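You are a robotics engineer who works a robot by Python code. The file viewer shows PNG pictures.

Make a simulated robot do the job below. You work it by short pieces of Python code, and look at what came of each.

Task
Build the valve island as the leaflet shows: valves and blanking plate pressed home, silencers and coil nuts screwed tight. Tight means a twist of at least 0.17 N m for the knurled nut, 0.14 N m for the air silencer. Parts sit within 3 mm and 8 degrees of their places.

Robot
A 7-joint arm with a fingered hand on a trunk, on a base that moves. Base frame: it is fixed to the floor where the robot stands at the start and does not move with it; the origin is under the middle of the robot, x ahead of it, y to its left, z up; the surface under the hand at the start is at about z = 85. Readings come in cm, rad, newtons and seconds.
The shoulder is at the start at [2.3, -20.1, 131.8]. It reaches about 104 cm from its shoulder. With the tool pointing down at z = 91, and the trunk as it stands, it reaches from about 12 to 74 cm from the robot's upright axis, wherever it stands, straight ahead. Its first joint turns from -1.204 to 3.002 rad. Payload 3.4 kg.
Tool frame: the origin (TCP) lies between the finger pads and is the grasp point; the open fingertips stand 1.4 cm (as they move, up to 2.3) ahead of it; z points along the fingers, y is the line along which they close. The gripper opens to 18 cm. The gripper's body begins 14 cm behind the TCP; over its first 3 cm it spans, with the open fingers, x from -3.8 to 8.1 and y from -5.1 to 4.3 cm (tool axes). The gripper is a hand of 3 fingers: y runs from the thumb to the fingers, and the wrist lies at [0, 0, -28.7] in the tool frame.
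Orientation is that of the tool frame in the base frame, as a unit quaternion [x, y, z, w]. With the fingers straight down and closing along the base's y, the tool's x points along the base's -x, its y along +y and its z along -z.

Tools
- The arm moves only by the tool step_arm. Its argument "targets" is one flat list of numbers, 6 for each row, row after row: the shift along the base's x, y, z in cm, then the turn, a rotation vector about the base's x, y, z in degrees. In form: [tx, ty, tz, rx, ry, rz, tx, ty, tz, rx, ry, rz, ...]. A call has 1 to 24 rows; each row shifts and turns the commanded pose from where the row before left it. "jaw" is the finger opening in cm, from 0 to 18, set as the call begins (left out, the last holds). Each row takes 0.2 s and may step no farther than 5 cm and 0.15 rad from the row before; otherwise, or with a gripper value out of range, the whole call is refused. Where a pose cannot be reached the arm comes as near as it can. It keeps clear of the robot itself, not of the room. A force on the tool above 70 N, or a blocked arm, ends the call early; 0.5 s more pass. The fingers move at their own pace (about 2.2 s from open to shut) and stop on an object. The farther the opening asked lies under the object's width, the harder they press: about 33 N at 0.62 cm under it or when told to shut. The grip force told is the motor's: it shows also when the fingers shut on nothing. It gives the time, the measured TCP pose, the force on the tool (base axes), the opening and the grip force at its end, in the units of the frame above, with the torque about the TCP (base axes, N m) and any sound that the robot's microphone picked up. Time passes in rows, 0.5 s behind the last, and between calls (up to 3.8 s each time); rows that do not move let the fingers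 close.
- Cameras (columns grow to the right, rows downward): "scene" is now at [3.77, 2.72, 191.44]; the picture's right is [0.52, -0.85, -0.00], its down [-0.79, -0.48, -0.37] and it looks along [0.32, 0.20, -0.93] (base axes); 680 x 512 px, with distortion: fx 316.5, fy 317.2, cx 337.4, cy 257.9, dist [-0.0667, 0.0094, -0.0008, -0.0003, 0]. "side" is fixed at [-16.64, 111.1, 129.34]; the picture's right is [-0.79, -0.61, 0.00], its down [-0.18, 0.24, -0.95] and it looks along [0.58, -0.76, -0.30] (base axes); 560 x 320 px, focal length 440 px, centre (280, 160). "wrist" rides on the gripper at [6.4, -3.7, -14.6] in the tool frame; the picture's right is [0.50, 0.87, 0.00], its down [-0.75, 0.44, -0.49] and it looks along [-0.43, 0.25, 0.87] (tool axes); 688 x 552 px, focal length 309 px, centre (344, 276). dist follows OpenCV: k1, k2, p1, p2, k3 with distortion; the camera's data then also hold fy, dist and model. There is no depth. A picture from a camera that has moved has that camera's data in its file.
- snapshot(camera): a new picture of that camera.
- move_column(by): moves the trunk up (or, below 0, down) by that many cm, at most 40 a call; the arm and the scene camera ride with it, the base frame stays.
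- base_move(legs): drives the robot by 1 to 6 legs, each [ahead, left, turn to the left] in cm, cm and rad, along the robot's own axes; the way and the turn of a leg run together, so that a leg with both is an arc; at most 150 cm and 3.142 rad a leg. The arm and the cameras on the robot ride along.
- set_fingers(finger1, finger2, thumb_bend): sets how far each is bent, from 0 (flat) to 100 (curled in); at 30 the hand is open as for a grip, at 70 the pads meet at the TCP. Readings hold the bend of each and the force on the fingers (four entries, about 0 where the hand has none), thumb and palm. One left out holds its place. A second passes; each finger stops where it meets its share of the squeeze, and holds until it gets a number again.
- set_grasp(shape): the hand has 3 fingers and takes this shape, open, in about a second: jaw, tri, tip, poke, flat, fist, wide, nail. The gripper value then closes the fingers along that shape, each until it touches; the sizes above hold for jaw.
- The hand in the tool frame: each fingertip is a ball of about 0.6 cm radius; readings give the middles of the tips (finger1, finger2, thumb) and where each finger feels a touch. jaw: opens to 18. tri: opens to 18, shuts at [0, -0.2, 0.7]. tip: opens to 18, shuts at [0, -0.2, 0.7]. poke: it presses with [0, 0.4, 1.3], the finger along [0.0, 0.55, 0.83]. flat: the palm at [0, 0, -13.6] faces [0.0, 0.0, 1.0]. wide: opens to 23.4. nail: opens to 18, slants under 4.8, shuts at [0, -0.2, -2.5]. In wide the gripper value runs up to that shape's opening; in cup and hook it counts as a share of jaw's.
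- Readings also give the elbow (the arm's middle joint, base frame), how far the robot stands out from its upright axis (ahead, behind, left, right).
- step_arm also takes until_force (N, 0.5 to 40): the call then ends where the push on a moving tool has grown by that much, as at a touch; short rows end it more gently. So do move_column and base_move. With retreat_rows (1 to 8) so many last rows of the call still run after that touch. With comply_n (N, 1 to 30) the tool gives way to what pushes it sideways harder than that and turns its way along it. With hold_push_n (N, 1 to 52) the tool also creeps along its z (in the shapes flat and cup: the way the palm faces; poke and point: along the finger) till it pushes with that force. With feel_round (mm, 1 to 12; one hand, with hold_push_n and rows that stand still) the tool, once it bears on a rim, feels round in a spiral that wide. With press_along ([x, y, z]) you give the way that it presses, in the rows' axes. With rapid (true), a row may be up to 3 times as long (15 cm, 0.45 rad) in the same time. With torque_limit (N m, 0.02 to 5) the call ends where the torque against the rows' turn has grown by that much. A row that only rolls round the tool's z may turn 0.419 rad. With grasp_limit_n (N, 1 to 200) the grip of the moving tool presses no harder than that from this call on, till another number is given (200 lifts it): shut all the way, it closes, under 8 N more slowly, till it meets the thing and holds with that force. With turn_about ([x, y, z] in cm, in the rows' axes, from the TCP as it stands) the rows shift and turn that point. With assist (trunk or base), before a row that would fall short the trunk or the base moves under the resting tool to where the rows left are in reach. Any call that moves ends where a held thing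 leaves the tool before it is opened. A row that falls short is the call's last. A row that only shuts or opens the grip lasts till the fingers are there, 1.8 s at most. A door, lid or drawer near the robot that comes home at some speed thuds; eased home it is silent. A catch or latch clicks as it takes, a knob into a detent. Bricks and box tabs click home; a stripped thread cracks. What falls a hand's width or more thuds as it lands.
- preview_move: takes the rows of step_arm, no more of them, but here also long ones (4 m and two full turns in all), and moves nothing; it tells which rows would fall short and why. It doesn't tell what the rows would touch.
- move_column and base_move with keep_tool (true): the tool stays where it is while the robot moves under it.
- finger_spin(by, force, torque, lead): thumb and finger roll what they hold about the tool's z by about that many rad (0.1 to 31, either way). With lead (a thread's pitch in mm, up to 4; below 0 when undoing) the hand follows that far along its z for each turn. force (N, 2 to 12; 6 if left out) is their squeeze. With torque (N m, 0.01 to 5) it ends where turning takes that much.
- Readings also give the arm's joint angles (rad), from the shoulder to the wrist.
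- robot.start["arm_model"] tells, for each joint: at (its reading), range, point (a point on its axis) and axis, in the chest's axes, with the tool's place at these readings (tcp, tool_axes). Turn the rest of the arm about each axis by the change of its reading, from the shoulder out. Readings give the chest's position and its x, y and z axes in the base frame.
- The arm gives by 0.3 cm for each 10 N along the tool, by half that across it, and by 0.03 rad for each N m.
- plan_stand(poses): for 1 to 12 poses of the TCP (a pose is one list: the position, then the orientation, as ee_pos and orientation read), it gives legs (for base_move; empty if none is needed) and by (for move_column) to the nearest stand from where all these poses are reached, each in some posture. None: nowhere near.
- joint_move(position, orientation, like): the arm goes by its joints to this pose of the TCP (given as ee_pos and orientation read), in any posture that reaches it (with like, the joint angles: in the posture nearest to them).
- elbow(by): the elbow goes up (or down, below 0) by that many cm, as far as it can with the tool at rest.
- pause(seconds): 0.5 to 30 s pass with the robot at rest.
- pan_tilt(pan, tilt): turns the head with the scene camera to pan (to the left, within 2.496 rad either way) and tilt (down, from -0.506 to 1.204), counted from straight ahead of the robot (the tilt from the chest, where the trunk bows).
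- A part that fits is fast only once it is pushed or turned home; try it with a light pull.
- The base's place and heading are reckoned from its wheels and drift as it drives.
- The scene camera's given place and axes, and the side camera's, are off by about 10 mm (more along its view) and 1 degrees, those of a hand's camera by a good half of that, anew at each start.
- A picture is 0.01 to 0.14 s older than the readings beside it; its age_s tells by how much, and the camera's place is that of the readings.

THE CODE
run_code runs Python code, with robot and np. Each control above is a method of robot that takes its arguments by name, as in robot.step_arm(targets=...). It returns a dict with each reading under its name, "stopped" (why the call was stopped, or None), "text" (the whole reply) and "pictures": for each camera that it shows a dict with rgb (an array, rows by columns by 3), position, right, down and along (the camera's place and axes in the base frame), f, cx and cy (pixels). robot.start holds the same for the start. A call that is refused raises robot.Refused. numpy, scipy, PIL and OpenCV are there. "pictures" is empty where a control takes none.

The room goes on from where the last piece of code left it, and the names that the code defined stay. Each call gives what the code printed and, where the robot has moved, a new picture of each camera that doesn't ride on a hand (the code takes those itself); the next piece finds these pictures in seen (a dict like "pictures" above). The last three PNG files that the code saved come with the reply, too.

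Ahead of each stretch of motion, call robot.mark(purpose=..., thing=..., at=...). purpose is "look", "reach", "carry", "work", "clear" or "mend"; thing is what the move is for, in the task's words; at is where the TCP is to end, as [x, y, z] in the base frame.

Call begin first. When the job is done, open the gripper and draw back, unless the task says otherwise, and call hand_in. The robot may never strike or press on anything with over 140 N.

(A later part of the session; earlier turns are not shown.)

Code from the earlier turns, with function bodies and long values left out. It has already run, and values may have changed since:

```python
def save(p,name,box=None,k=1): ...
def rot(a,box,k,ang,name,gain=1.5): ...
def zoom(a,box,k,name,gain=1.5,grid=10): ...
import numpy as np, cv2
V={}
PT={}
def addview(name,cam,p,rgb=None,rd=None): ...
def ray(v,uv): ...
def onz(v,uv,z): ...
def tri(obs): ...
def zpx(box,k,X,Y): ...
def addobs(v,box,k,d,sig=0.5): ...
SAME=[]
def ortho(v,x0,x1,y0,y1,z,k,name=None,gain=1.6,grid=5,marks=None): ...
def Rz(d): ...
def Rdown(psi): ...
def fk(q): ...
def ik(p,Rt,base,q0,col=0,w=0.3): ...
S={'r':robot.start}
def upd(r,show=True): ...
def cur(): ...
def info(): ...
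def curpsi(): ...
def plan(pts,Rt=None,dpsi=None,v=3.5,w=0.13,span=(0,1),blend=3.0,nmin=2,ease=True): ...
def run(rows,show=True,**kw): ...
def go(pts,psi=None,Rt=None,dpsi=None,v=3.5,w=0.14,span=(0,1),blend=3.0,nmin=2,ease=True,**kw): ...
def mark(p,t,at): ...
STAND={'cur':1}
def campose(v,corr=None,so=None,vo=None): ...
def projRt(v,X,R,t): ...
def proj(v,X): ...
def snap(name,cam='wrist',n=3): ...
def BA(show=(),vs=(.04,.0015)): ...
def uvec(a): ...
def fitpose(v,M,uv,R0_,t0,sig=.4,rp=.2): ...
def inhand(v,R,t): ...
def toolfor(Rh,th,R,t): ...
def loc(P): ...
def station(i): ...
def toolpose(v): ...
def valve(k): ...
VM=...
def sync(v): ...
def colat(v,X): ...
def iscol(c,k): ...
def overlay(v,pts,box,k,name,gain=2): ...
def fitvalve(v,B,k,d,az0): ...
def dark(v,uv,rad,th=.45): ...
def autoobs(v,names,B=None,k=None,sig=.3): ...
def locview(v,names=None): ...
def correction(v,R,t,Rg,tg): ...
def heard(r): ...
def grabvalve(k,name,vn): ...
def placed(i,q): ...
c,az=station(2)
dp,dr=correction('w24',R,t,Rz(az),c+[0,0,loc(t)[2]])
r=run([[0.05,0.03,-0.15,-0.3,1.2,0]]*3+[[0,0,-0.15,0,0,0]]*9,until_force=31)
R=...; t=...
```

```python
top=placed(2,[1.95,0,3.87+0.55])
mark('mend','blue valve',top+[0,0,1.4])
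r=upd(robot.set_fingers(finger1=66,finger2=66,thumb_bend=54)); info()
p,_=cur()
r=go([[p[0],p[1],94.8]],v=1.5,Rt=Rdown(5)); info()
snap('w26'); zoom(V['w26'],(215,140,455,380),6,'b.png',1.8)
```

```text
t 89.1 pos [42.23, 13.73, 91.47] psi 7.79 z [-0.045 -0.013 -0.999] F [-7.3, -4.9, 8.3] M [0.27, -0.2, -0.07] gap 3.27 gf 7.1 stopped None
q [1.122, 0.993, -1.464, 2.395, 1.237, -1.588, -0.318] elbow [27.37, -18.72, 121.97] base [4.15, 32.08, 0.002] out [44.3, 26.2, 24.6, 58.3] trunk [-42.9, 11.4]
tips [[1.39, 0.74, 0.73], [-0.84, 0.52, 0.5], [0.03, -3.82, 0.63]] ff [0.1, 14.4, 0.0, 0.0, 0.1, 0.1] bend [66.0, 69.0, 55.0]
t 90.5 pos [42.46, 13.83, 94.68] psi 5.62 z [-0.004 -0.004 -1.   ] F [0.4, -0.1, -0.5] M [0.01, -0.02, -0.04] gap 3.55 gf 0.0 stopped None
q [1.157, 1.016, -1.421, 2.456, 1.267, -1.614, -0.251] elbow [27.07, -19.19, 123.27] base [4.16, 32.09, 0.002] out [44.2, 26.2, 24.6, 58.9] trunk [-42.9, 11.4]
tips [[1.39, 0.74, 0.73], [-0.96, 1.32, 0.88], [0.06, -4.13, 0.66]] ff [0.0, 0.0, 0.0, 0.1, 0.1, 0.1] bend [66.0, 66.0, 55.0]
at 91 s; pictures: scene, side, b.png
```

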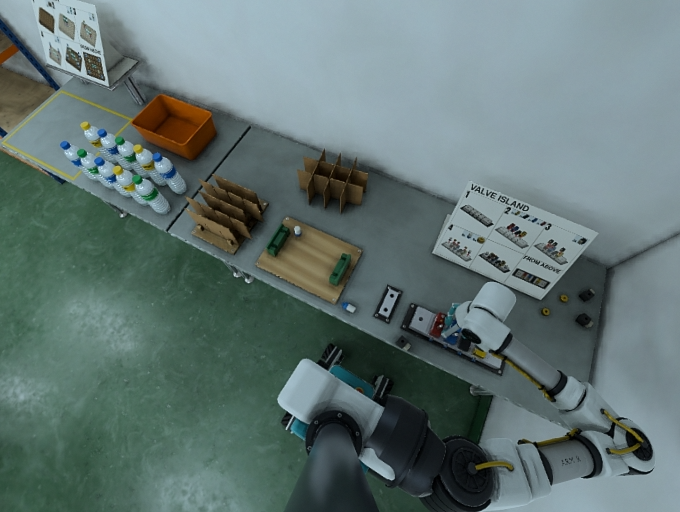

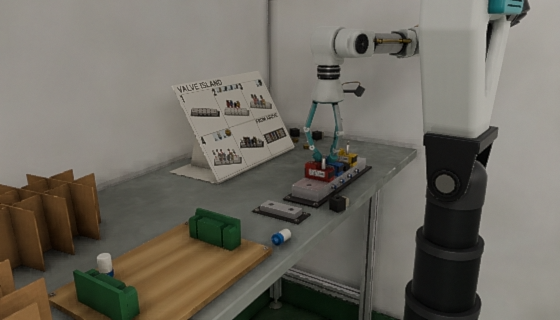

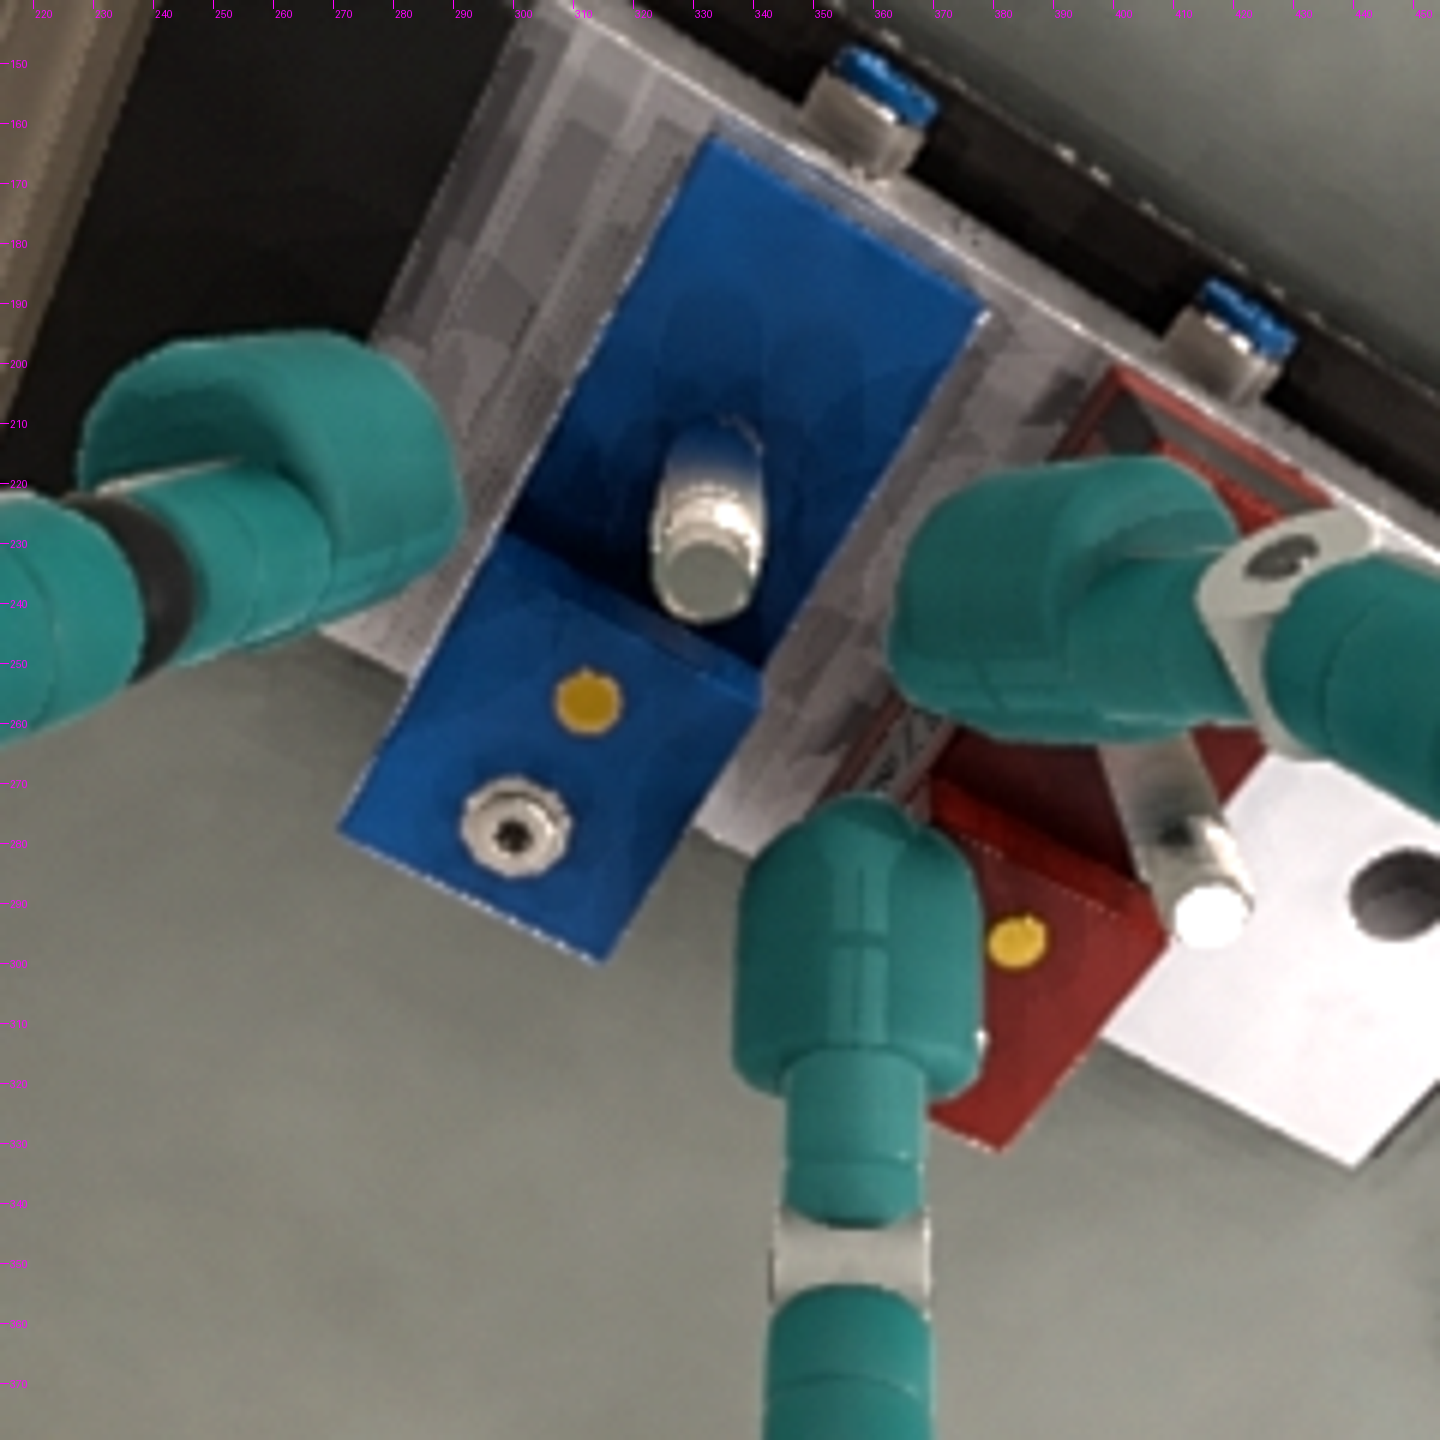

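```python
p,_=cur(); tq=placed(2,[1.75,0,0])
go([[tq[0],p[1]-.3,95],[tq[0],tq[1],94.6]],psi=-15,v=1.0,blend=1,jaw=0,grasp_limit_n=10,nmin=5); info()
mark('work','blue valve',[tq[0],tq[1],93.3])
r=run([[0,0,-0.2,0,0,0]]*12,until_force=28); print(heard(r)); info(); print(r.get('touch'))
snap('w27'); zoom(V['w27'],(215,100,455,340),6,'b.png',1.8)
```

```text
t 92.2 pos [44.88, 12.57, 94.53] psi -15.40 z [ 0.  0. -1.] F [-1.3, 1.8, 2.6] M [0.07, 0.05, 0.0] gap 0.81 gf 0.2 stopped None
q [1.14, 1.025, -1.381, 2.395, 1.278, -1.611, 0.04] elbow [27.02, -19.3, 123.23] base [4.16, 32.08, 0.002] out [46.8, 26.2, 24.6, 59.1] trunk [-42.9, 11.4]
tips [[0.5, 0.3, 0.79], [-0.51, 0.08, 0.76], [-0.04, -1.64, 0.69]] ff [4.0, 0.0, 0.1, 0.1, 0.0, 0.0] bend [70.0, 70.0, 65.0]
t 95.1 pos [44.91, 12.76, 94.06] psi -15.63 z [ 0.009  0.007 -1.   ] F [-2.5, 0.9, 5.6] M [0.04, 0.09, 0.03] gap 0.02 gf 10.0 stopped stopped in row 12: the force on the tool changed by as much as was asked; the commanded pose now lies on the row's line, as far along as the tool got
['heard: snap']
q [1.122, 1.025, -1.382, 2.386, 1.25, -1.595, 0.035] elbow [26.78, -19.19, 122.63] base [3.93, 32.44, -0.003] out [47.0, 26.2, 24.6, 59.0] trunk [-42.9, 11.4]
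tips [[0.38, 0.25, 0.69], [-0.43, 0.15, 0.74], [-0.03, -0.65, 0.58]] ff [0.0, 0.0, 0.1, 0.0, 0.0, 0.0] bend [70.0, 71.0, 71.0]
None
at 95 s; pictures: scene, side, b.png
```

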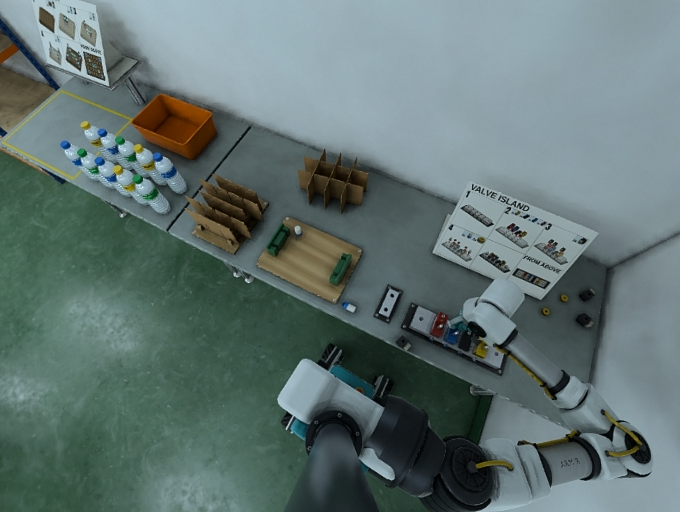

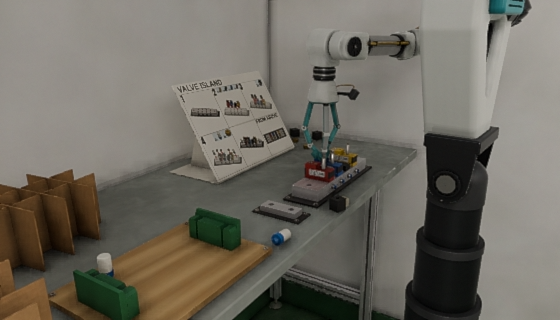

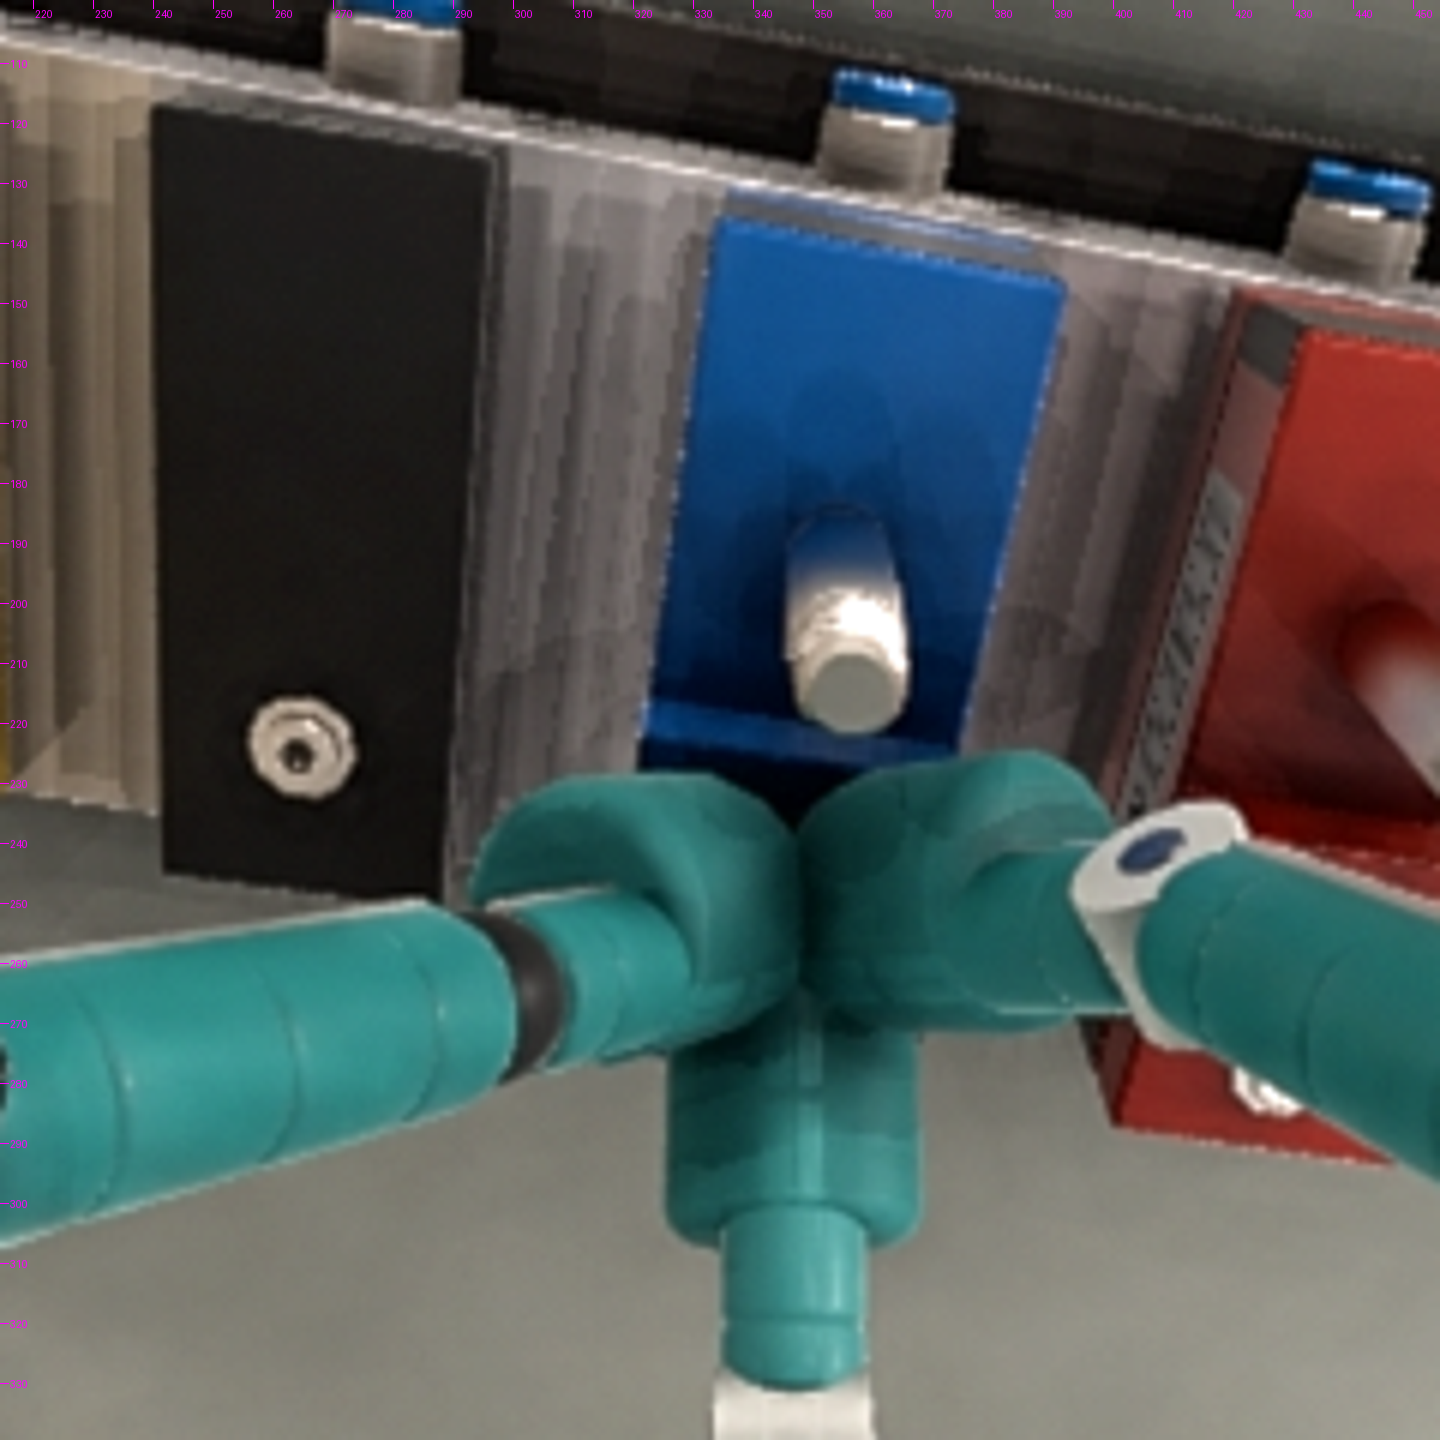

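```python
autoobs('w27',dict(hR=None,Ys=None,Ks=None,coil1=None,FL=None)); locview('w27')
R,t,Rh,th=fitvalve('w27',(215,100),6,dict(stem=(853,691),f1=(717,217),f2=(1070,282),g1=(728,187),g2=(1033,243)),5)
print(loc(t))
zoom(V['w19'],(465,80,580,190),10,'a.png',3)
zoom(V['w23'],(520,150,625,250),11,'b.png',3)
save(V['w27'],'c.png',k=2)
```

```text
[('hR', [-1.8, 0.5]), ('Ys', [-1.7, 1.1]), ('Ks', [-0.9, 1.4]), ('coil1', [0.2, 1.0]), ('FL', [-0.3, 1.1])]
view off [-0.036  0.011 -0.096  0.001  0.     0.001] [('hR', 0.1), ('Ys', 0.1), ('Ks', 0.3), ('coil1', 0.1), ('FL', 0.2)]
res [-0.  -0.   0.1  0.1  0.  -0.  -0.1 -0.   0.   0. ] sd [0.01 0.03 0.12] [0.3 0.3 0.4]
world t [42.914 12.432 88.359] ypr [5.134 0.269 0.251]
in hand t [ 1.847 -0.931  5.54 ] ypr [20.717  0.777 -0.212]
[ 0.005 -0.003  0.054]
at 95 s; pictures: a.png, b.png, c.png
```

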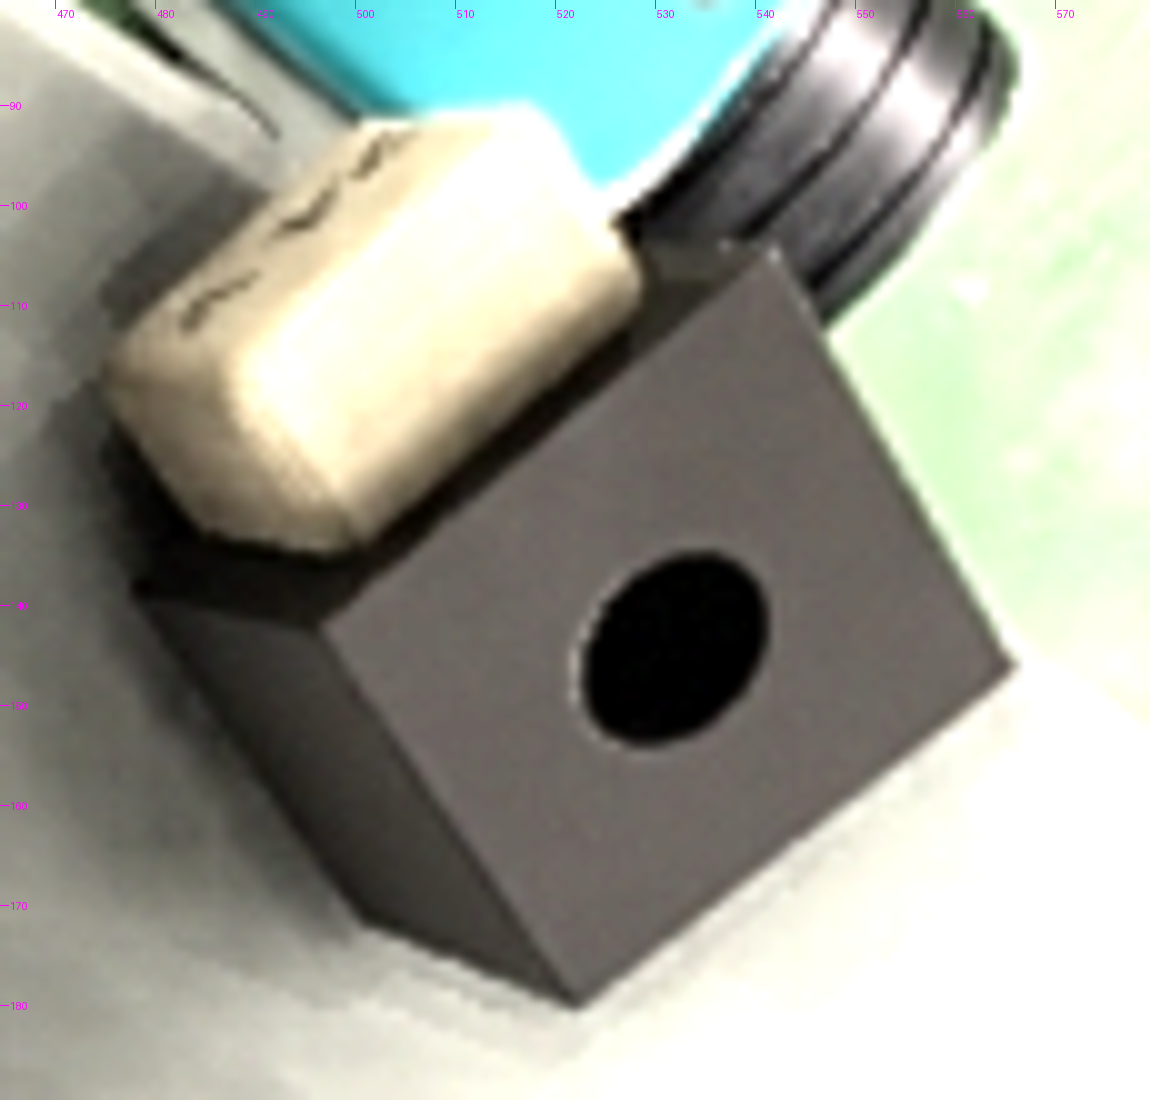

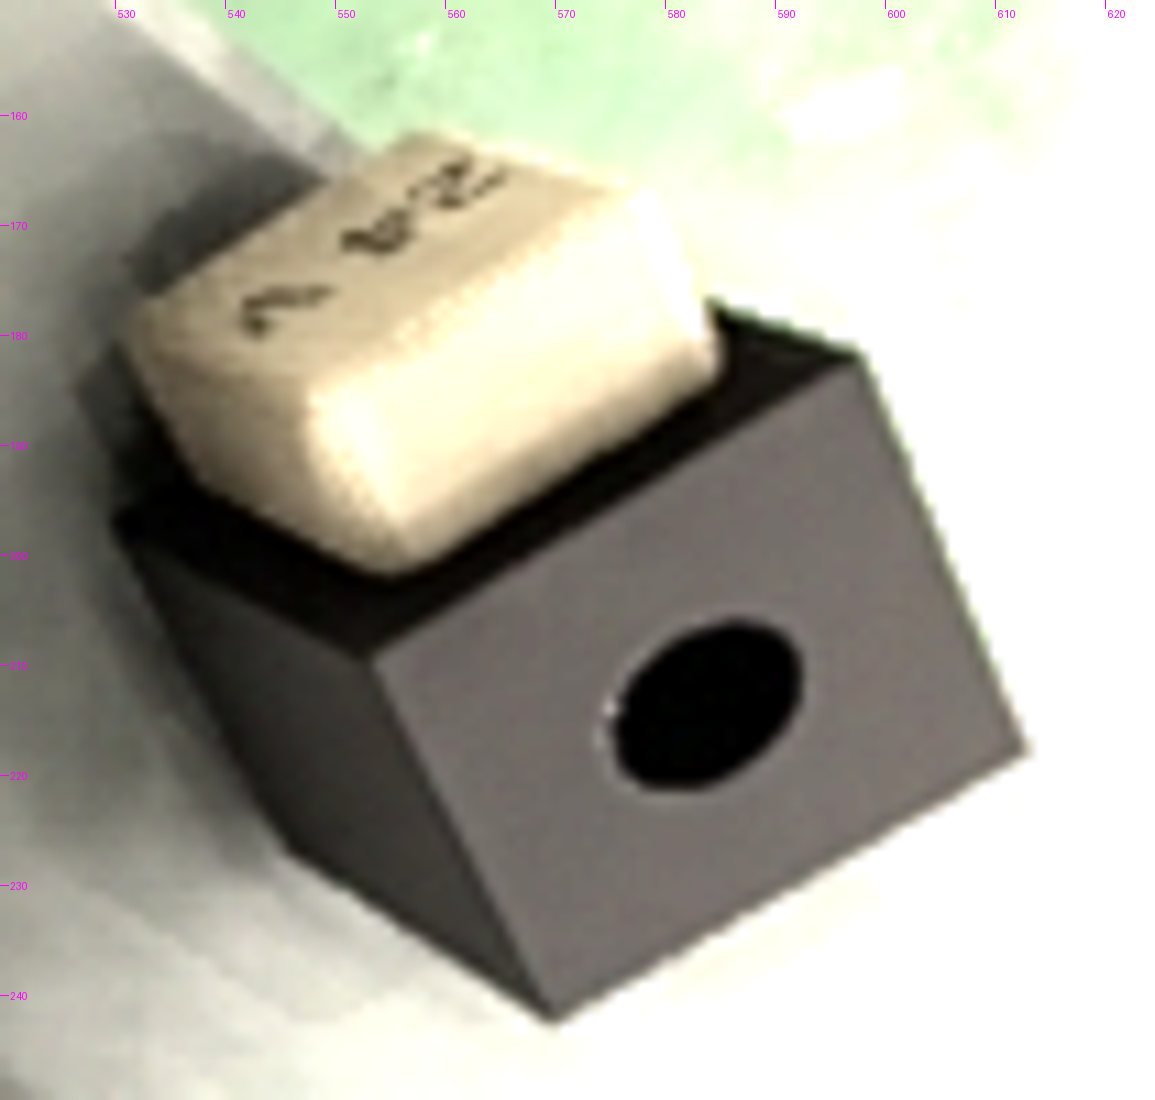

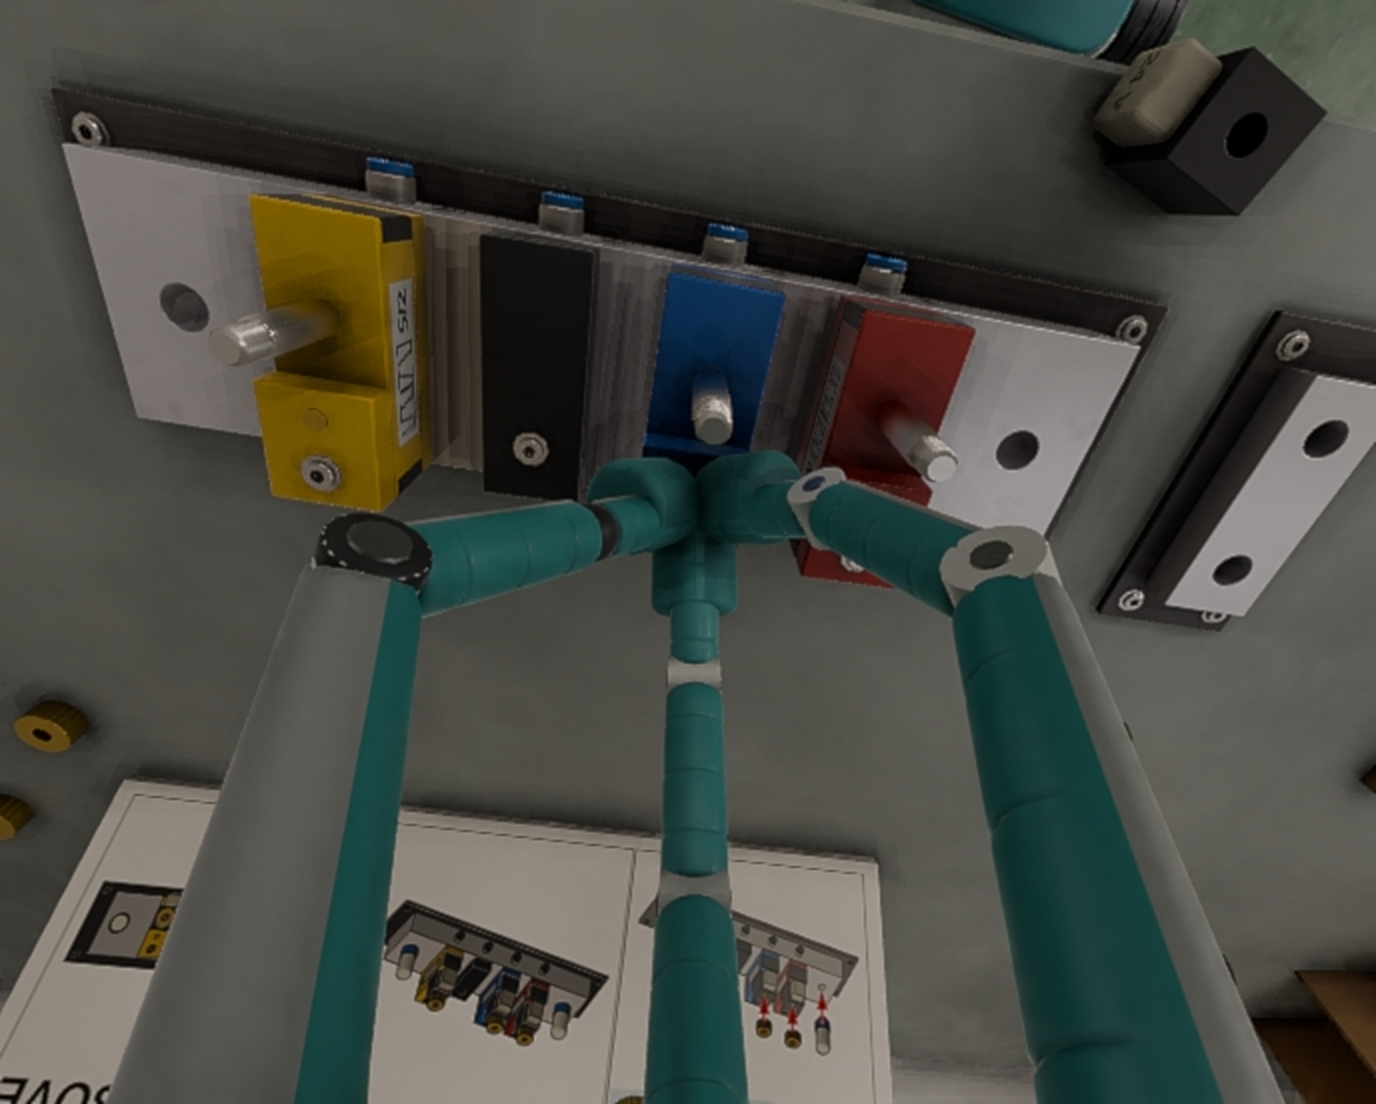

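```python
addobs('w19',(465,80),10,dict(cA=(321,626),cB=(774,251),cC=(1018,665),cD=(579,1010),cAb=(130,590),cDb=(368,923)),.4)
addobs('w23',(520,150),11,dict(cA=(371,656),cB=(860,352),cC=(1031,752),cD=(553,1026),cAb=(107,522),cDb=(290,853)),.4)
addobs('w27',(0,0),2,dict(cA=(1168,155),cB=(1254,47),cC=(1327,112),cD=(1239,214)),.7)
addobs('w7',(540,205),6,dict(cA=(394,330),cB=(670,196),cC=(742,392),cD=(474,511),cAb=(240,230),cDb=(318,390)),.4)
addobs('w27',(0,0),2,dict(Yst=(228,348),Rst=(939,467)),.7); addobs('w27',(215,100),6,dict(Bst=(853,691)),.4)
addobs('w23',(0,0),2,dict(Yst=(174,255),Rst=(845,630)),.7); addobs('w20',(215,140),6,dict(Rst=(701,799)),.4); addobs('w16',(215,140),6,dict(Yst=(669,917)),.4); addobs('w21',(0,0),2,dict(Yst=(421,831)),.8)
autoobs('w27',dict(hL=(1018,450),FR=(86,130),honear=(1326,438),hofar=(1232,570),hs1=(1132,602),nut2=(42,734)))
SAME.append(['cA','cB','cC','cD','coil1'])
BA(['cA','cB','cC','cD','cAb','cDb','coil1','Yst','Rst','hL','hR'],vs=(.08,.002))
d=PT['cC']+PT['cD']-PT['cA']-PT['cB']; c1az=np.degrees(np.arctan2(d[1],d[0])); print('back az',c1az)
for n in ['cA','cB','cC','cD','cAb','cDb']: print(n,Rz(-c1az)@(PT[n]-PT['coil1']))
for n,a_,b_ in [('plug top front L',(235,375),(308,398)),('plug top front R',(535,108),(655,190)),('plug bottom front L',(100,375),(118,335))]:
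    print(n,Rz(-c1az)@(tri([('w19',zpx((465,80),10,*a_)),('w23',zpx((520,150),11,*b_))])-PT['coil1']))
for i in (1,2,4): print(placed(i,VM['stem']))
for v,uv in [('s2',(895,230)),('s2',(868,700))]: print(onz(v,zpx((530,275),14,*uv),87.4))
```

```text
[('hL', [-0.1, 0.1]), ('FR', [-0.2, 1.2]), ('honear', [0.0, 0.5]), ('hofar', [0.4, 0.2]), ('hs1', [1.2, 0.4]), ('nut2', [0.0, 0.5])]
wrist [-0.111 -0.213  0.398  0.008 -0.004 -0.006] sd [0.042 0.084 0.136 0.001 0.001 0.001] stands {0: array([-0.105,  0.304,  0.002])} cost 79.8
cA [33.408 23.13  87.781] [0.04 0.05 0.16] [('w19', 0.3), ('w23', 0.1), ('w27', 1.0), ('w7', 0.2)]
cB [30.789 23.786 87.772] [0.04 0.06 0.16] [('w19', 0.4), ('w23', 0.3), ('w27', 0.2), ('w7', 0.3)]
cC [31.469 26.616 87.78 ] [0.04 0.06 0.16] [('w19', 0.3), ('w23', 0.3), ('w27', 0.2), ('w7', 0.2)]
cD [34.12  25.985 87.78 ] [0.04 0.06 0.16] [('w19', 0.1), ('w23', 0.3), ('w27', 0.6), ('w7', 0.3)]
cAb [33.482 23.1   84.961] [0.05 0.08 0.19] [('w19', 0.2), ('w23', 0.5), ('w7', 0.3)]
cDb [34.132 26.011 84.833] [0.04 0.09 0.19] [('w19', 0.1), ('w23', 0.1), ('w7', 0.1)]
coil1 [32.434 24.909 87.778] [0.04 0.05 0.16] [('s0', 0.2), ('d0', 0.7), ('w7', 0.0), ('w14', 0.5), ('w19', 0.1), ('w20', 0.1), ('w23', 0.1), ('w24', 0.0), ('w25', 0.1), ('w27', 0.1)]
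Yst [42.543  2.364 95.226] [0.05 0.04 0.16] [('w27', 1.2), ('w23', 1.4), ('w16', 0.2), ('w21', 0.6)]
Rst [41.276 17.32  95.179] [0.05 0.05 0.17] [('w27', 0.2), ('w23', 0.4), ('w20', 0.1)]
hL [41.958 23.139 88.299] [0.04 0.04 0.15] [('w0', 0.1), ('s0', 0.3), ('d0', 0.8), ('w21', 0.1), ('w23', 0.5), ('w27', 0.3)]
hR [44.234 -3.228 88.302] [0.05 0.05 0.15] [('w0', 0.3), ('s0', 0.3), ('d0', 0.6), ('w7', 0.1), ('w14', 0.1), ('w15', 0.1), ('w16', 0.1), ('w21', 0.2), ('w23', 0.1), ('w24', 0.1), ('w25', 0.2), ('w27', 0.1)]
back az 76.24045655792885
cA [-1.497 -1.369  0.003]
cB [-1.482  1.331 -0.006]
cC [1.428 1.344 0.002]
cD [ 1.445 -1.382  0.003]
cAb [-1.508 -1.448 -2.817]
cDb [ 1.474 -1.387 -2.945]
plug top front L [-2.746 -0.867 -0.684]
plug top front R [-2.845  0.898 -0.364]
plug bottom front L [-2.76  -0.972 -2.587]
[41.276 17.308 95.029]
[41.708 12.326 95.029]
[42.572  2.364 95.029]
[ 83.622 -26.815  87.4  ]
[ 70.983 -29.215  87.4  ]
at 95 s; pictures: none, as the robot has not moved
```

```python
zoom(V['s0'],(500,80,680,260),6,'a.png',2)
zoom(V['s1'],(560,200,680,440),5,'b.png',2)
zoom(V['d0'],(255,0,295,140),8,'c.png',2)
```

```text
at 95 s; pictures: a.png, b.png, c.png
```

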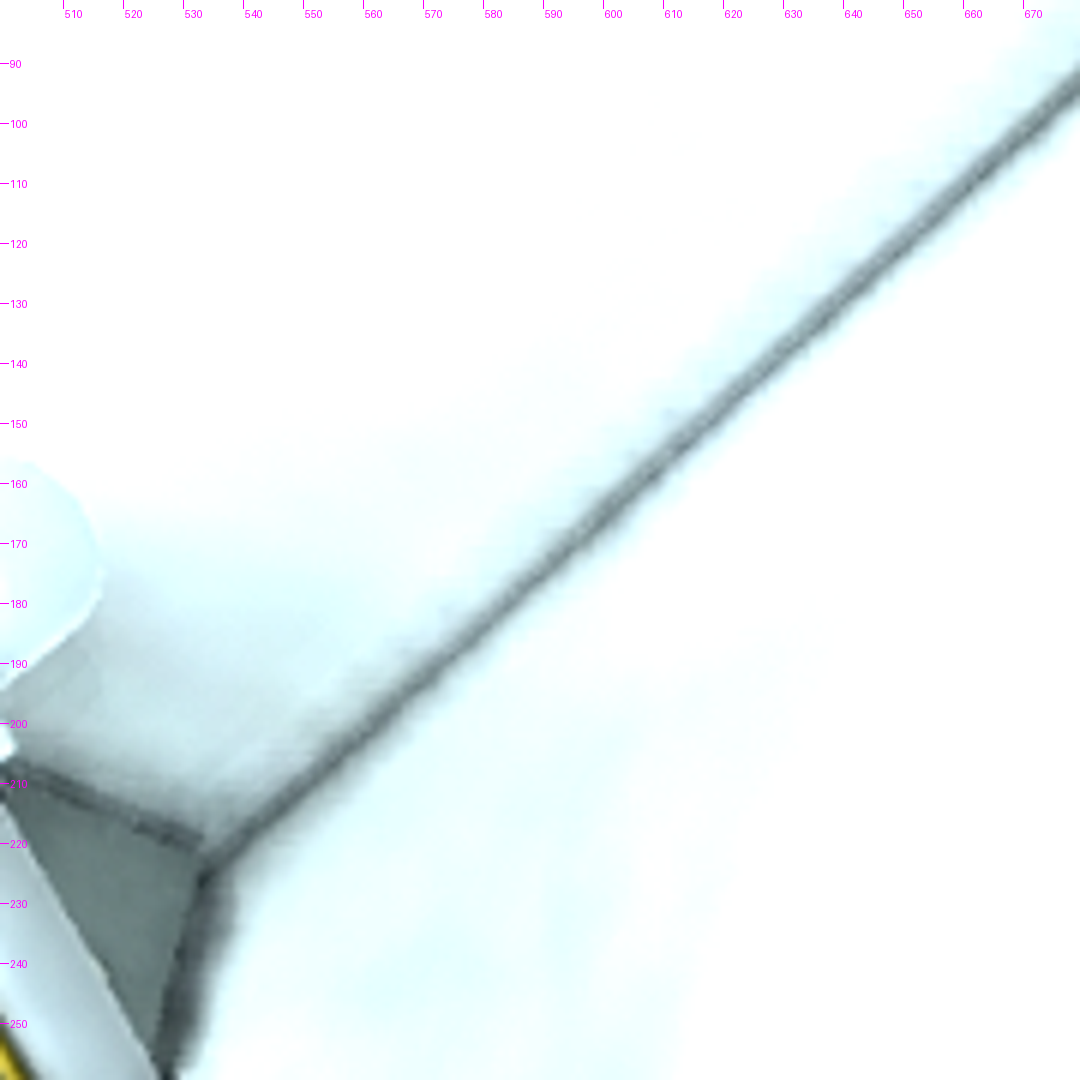

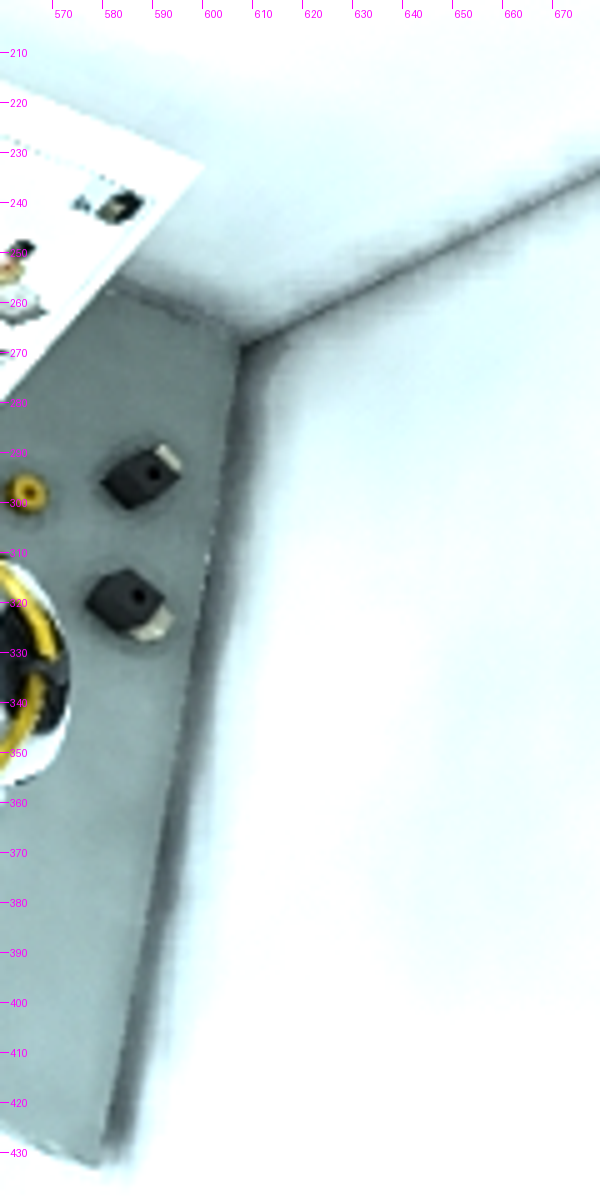

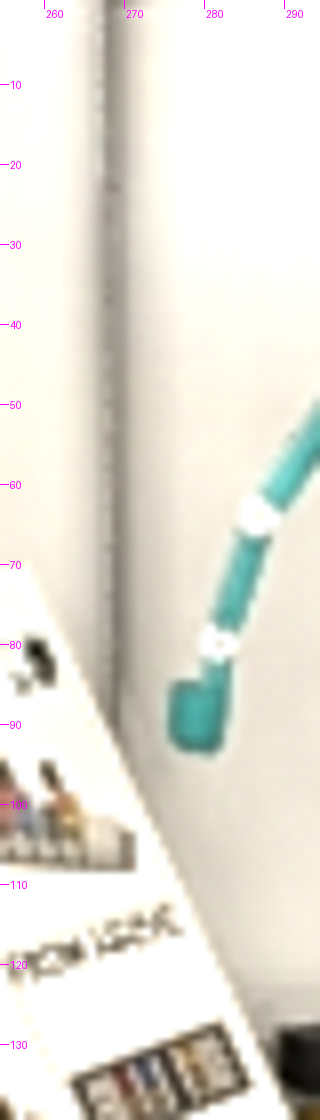

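```python
A=[];b=[]
for v,uv in [('s0',zpx((500,80),6,640,505)),('s0',zpx((500,80),6,300,802)),('s1',zpx((560,200),5,420,258)),('d0',zpx((255,0),8,112,400))]:
    t_,d_=ray(v,uv); n=np.array([-d_[1],d_[0]]); n/=np.linalg.norm(n); A.append(n); b.append(n@t_[:2])
cn=np.linalg.lstsq(np.array(A),np.array(b),rcond=None)[0]; print('corner',cn,np.array(A)@cn-b)
print('bench edge',[onz('s1',zpx((560,200),5,*p),84.9) for p in [(244,325),(205,570),(100,1165)]])
print('floor line',[onz('s0',p,0) for p in [(443,355),(388,510)]])
print([onz('w0',p,84.9) for p in [(54,50),(52,200)]])
for x in (20,40,72,82): print(x,cn[1]+(x-cn[0])*0.0866)
```

```text
corner [101.018 -34.197] [ 0.169 -0.064 -0.209  0.111]
bench edge [array([ 99.478, -31.205,  84.9  ]), array([ 78.315, -32.903,  84.9  ]), array([ 36.391, -36.657,  84.9  ])]
floor line [array([ 54.376, -39.448,   0.   ]), array([-30.56 , -48.687,   0.   ])]
[array([ 63.1  , -34.322,  84.9  ]), array([ 79.446, -32.898,  84.9  ])]
20 -41.2127208152439
40 -39.4807208152439
72 -36.7095208152439
82 -35.8435208152439
at 95 s; pictures: none, as the robot has not moved
```

```python
p,_=cur()
mark('clear','blue valve',[p[0],p[1],99.5])
go([[p[0],p[1],99.5]],v=2.2)
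c1=PT['coil1']; mark('reach','coil',[c1[0],c1[1],87.8])
r=upd(robot.base_move(legs=[[-6.3,-3,0]])); info(); STAND['cur']=2
r=upd(robot.set_grasp(shape='tip')); info()
p,_=cur(); ps=c1az-30
rows=plan([[c1[0]+1.2,c1[1]-1.5,98.5],[c1[0],c1[1],92.5]],Rdown(ps),ps-curpsi(),blend=5,w=.145)
tx=robot.preview_move(targets=[float(x) for x in rows[:24].ravel()])['text']; print(len(rows),tx)
if 'every row' in tx:
    r=run(rows,jaw=5.6); info()
    snap('w28'); save(V['w28'],'a.png',k=2); zoom(V['w28'],(275,165,415,305),8,'b.png',2.5)
```

```text
t 96.4 pos [45.09, 12.68, 99.36] psi -15.63 z [ 0.011  0.005 -1.   ] F [-0.7, -0.2, 0.5] M [0.02, -0.01, -0.02] gap 0.01 gf 10.0 stopped None
t 98.0 pos [38.9, 9.6, 99.24] psi -15.63 z [ 0.011  0.005 -1.   ] F [0.1, -0.2, -0.5] M [0.0, 0.01, 0.01] gap 0.01 gf 10.0 stopped None
q [1.208, 1.031, -1.302, 2.421, 1.393, -1.674, 0.054] elbow [21.22, -22.07, 125.18] base [-2.27, 29.36, 0.001] out [47.1, 27.5, 26.0, 59.4] trunk [-42.8, 11.4]
tips [[0.38, 0.25, 0.69], [-0.38, 0.18, 0.64], [0.03, -0.55, 0.66]] ff [0.1, 0.1, 0.0, 0.0, 0.1, 0.0] bend [70.0, 71.0, 71.0]
t 98.9 pos [38.86, 9.6, 99.28] psi -15.63 z [ 0.011  0.005 -1.   ] F [0.2, -0.5, 0.1] M [0.0, -0.01, 0.01] gap 17.73 gf 0.0 stopped None
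q [1.208, 1.03, -1.304, 2.421, 1.393, -1.674, 0.056] elbow [21.22, -22.07, 125.18] base [-2.27, 29.38, 0.001] out [51.1, 27.5, 26.0, 59.4] trunk [-42.8, 11.4]
tips [[8.17, 4.76, 0.77], [-8.12, 4.66, 0.79], [0.0, -9.1, 0.87]] ff [0.0, 0.0, 0.0, 0.0, 0.1, 0.0] bend [31.0, 31.0, 31.0]
10 every row is in reach
fingertips at the last pose, as now bent (base frame): [[23.5, 22.2, 91.7], [34.7, 34.0, 91.7], [39.1, 18.6, 91.6]]
t 101.5 pos [32.45, 24.7, 92.5] psi 46.26 z [ 0.001  0.003 -1.   ] F [0.0, -0.8, -0.1] M [-0.06, -0.01, -0.02] gap 5.54 gf 0.1 stopped None
q [1.15, 0.644, -1.545, 2.44, 1.168, -1.681, -0.609] elbow [29.87, -11.42, 118.94] base [-2.27, 29.38, 0.001] out [41.1, 27.5, 26.0, 47.7] trunk [-42.8, 11.4]
tips [[3.08, 1.66, 0.74], [-2.97, 1.74, 0.58], [-0.09, -3.36, 0.7]] ff [0.1, 0.1, 0.0, 0.0, 0.1, 0.0] bend [57.0, 57.0, 58.0]
at 102 s; pictures: scene, side, a.png, b.png
```

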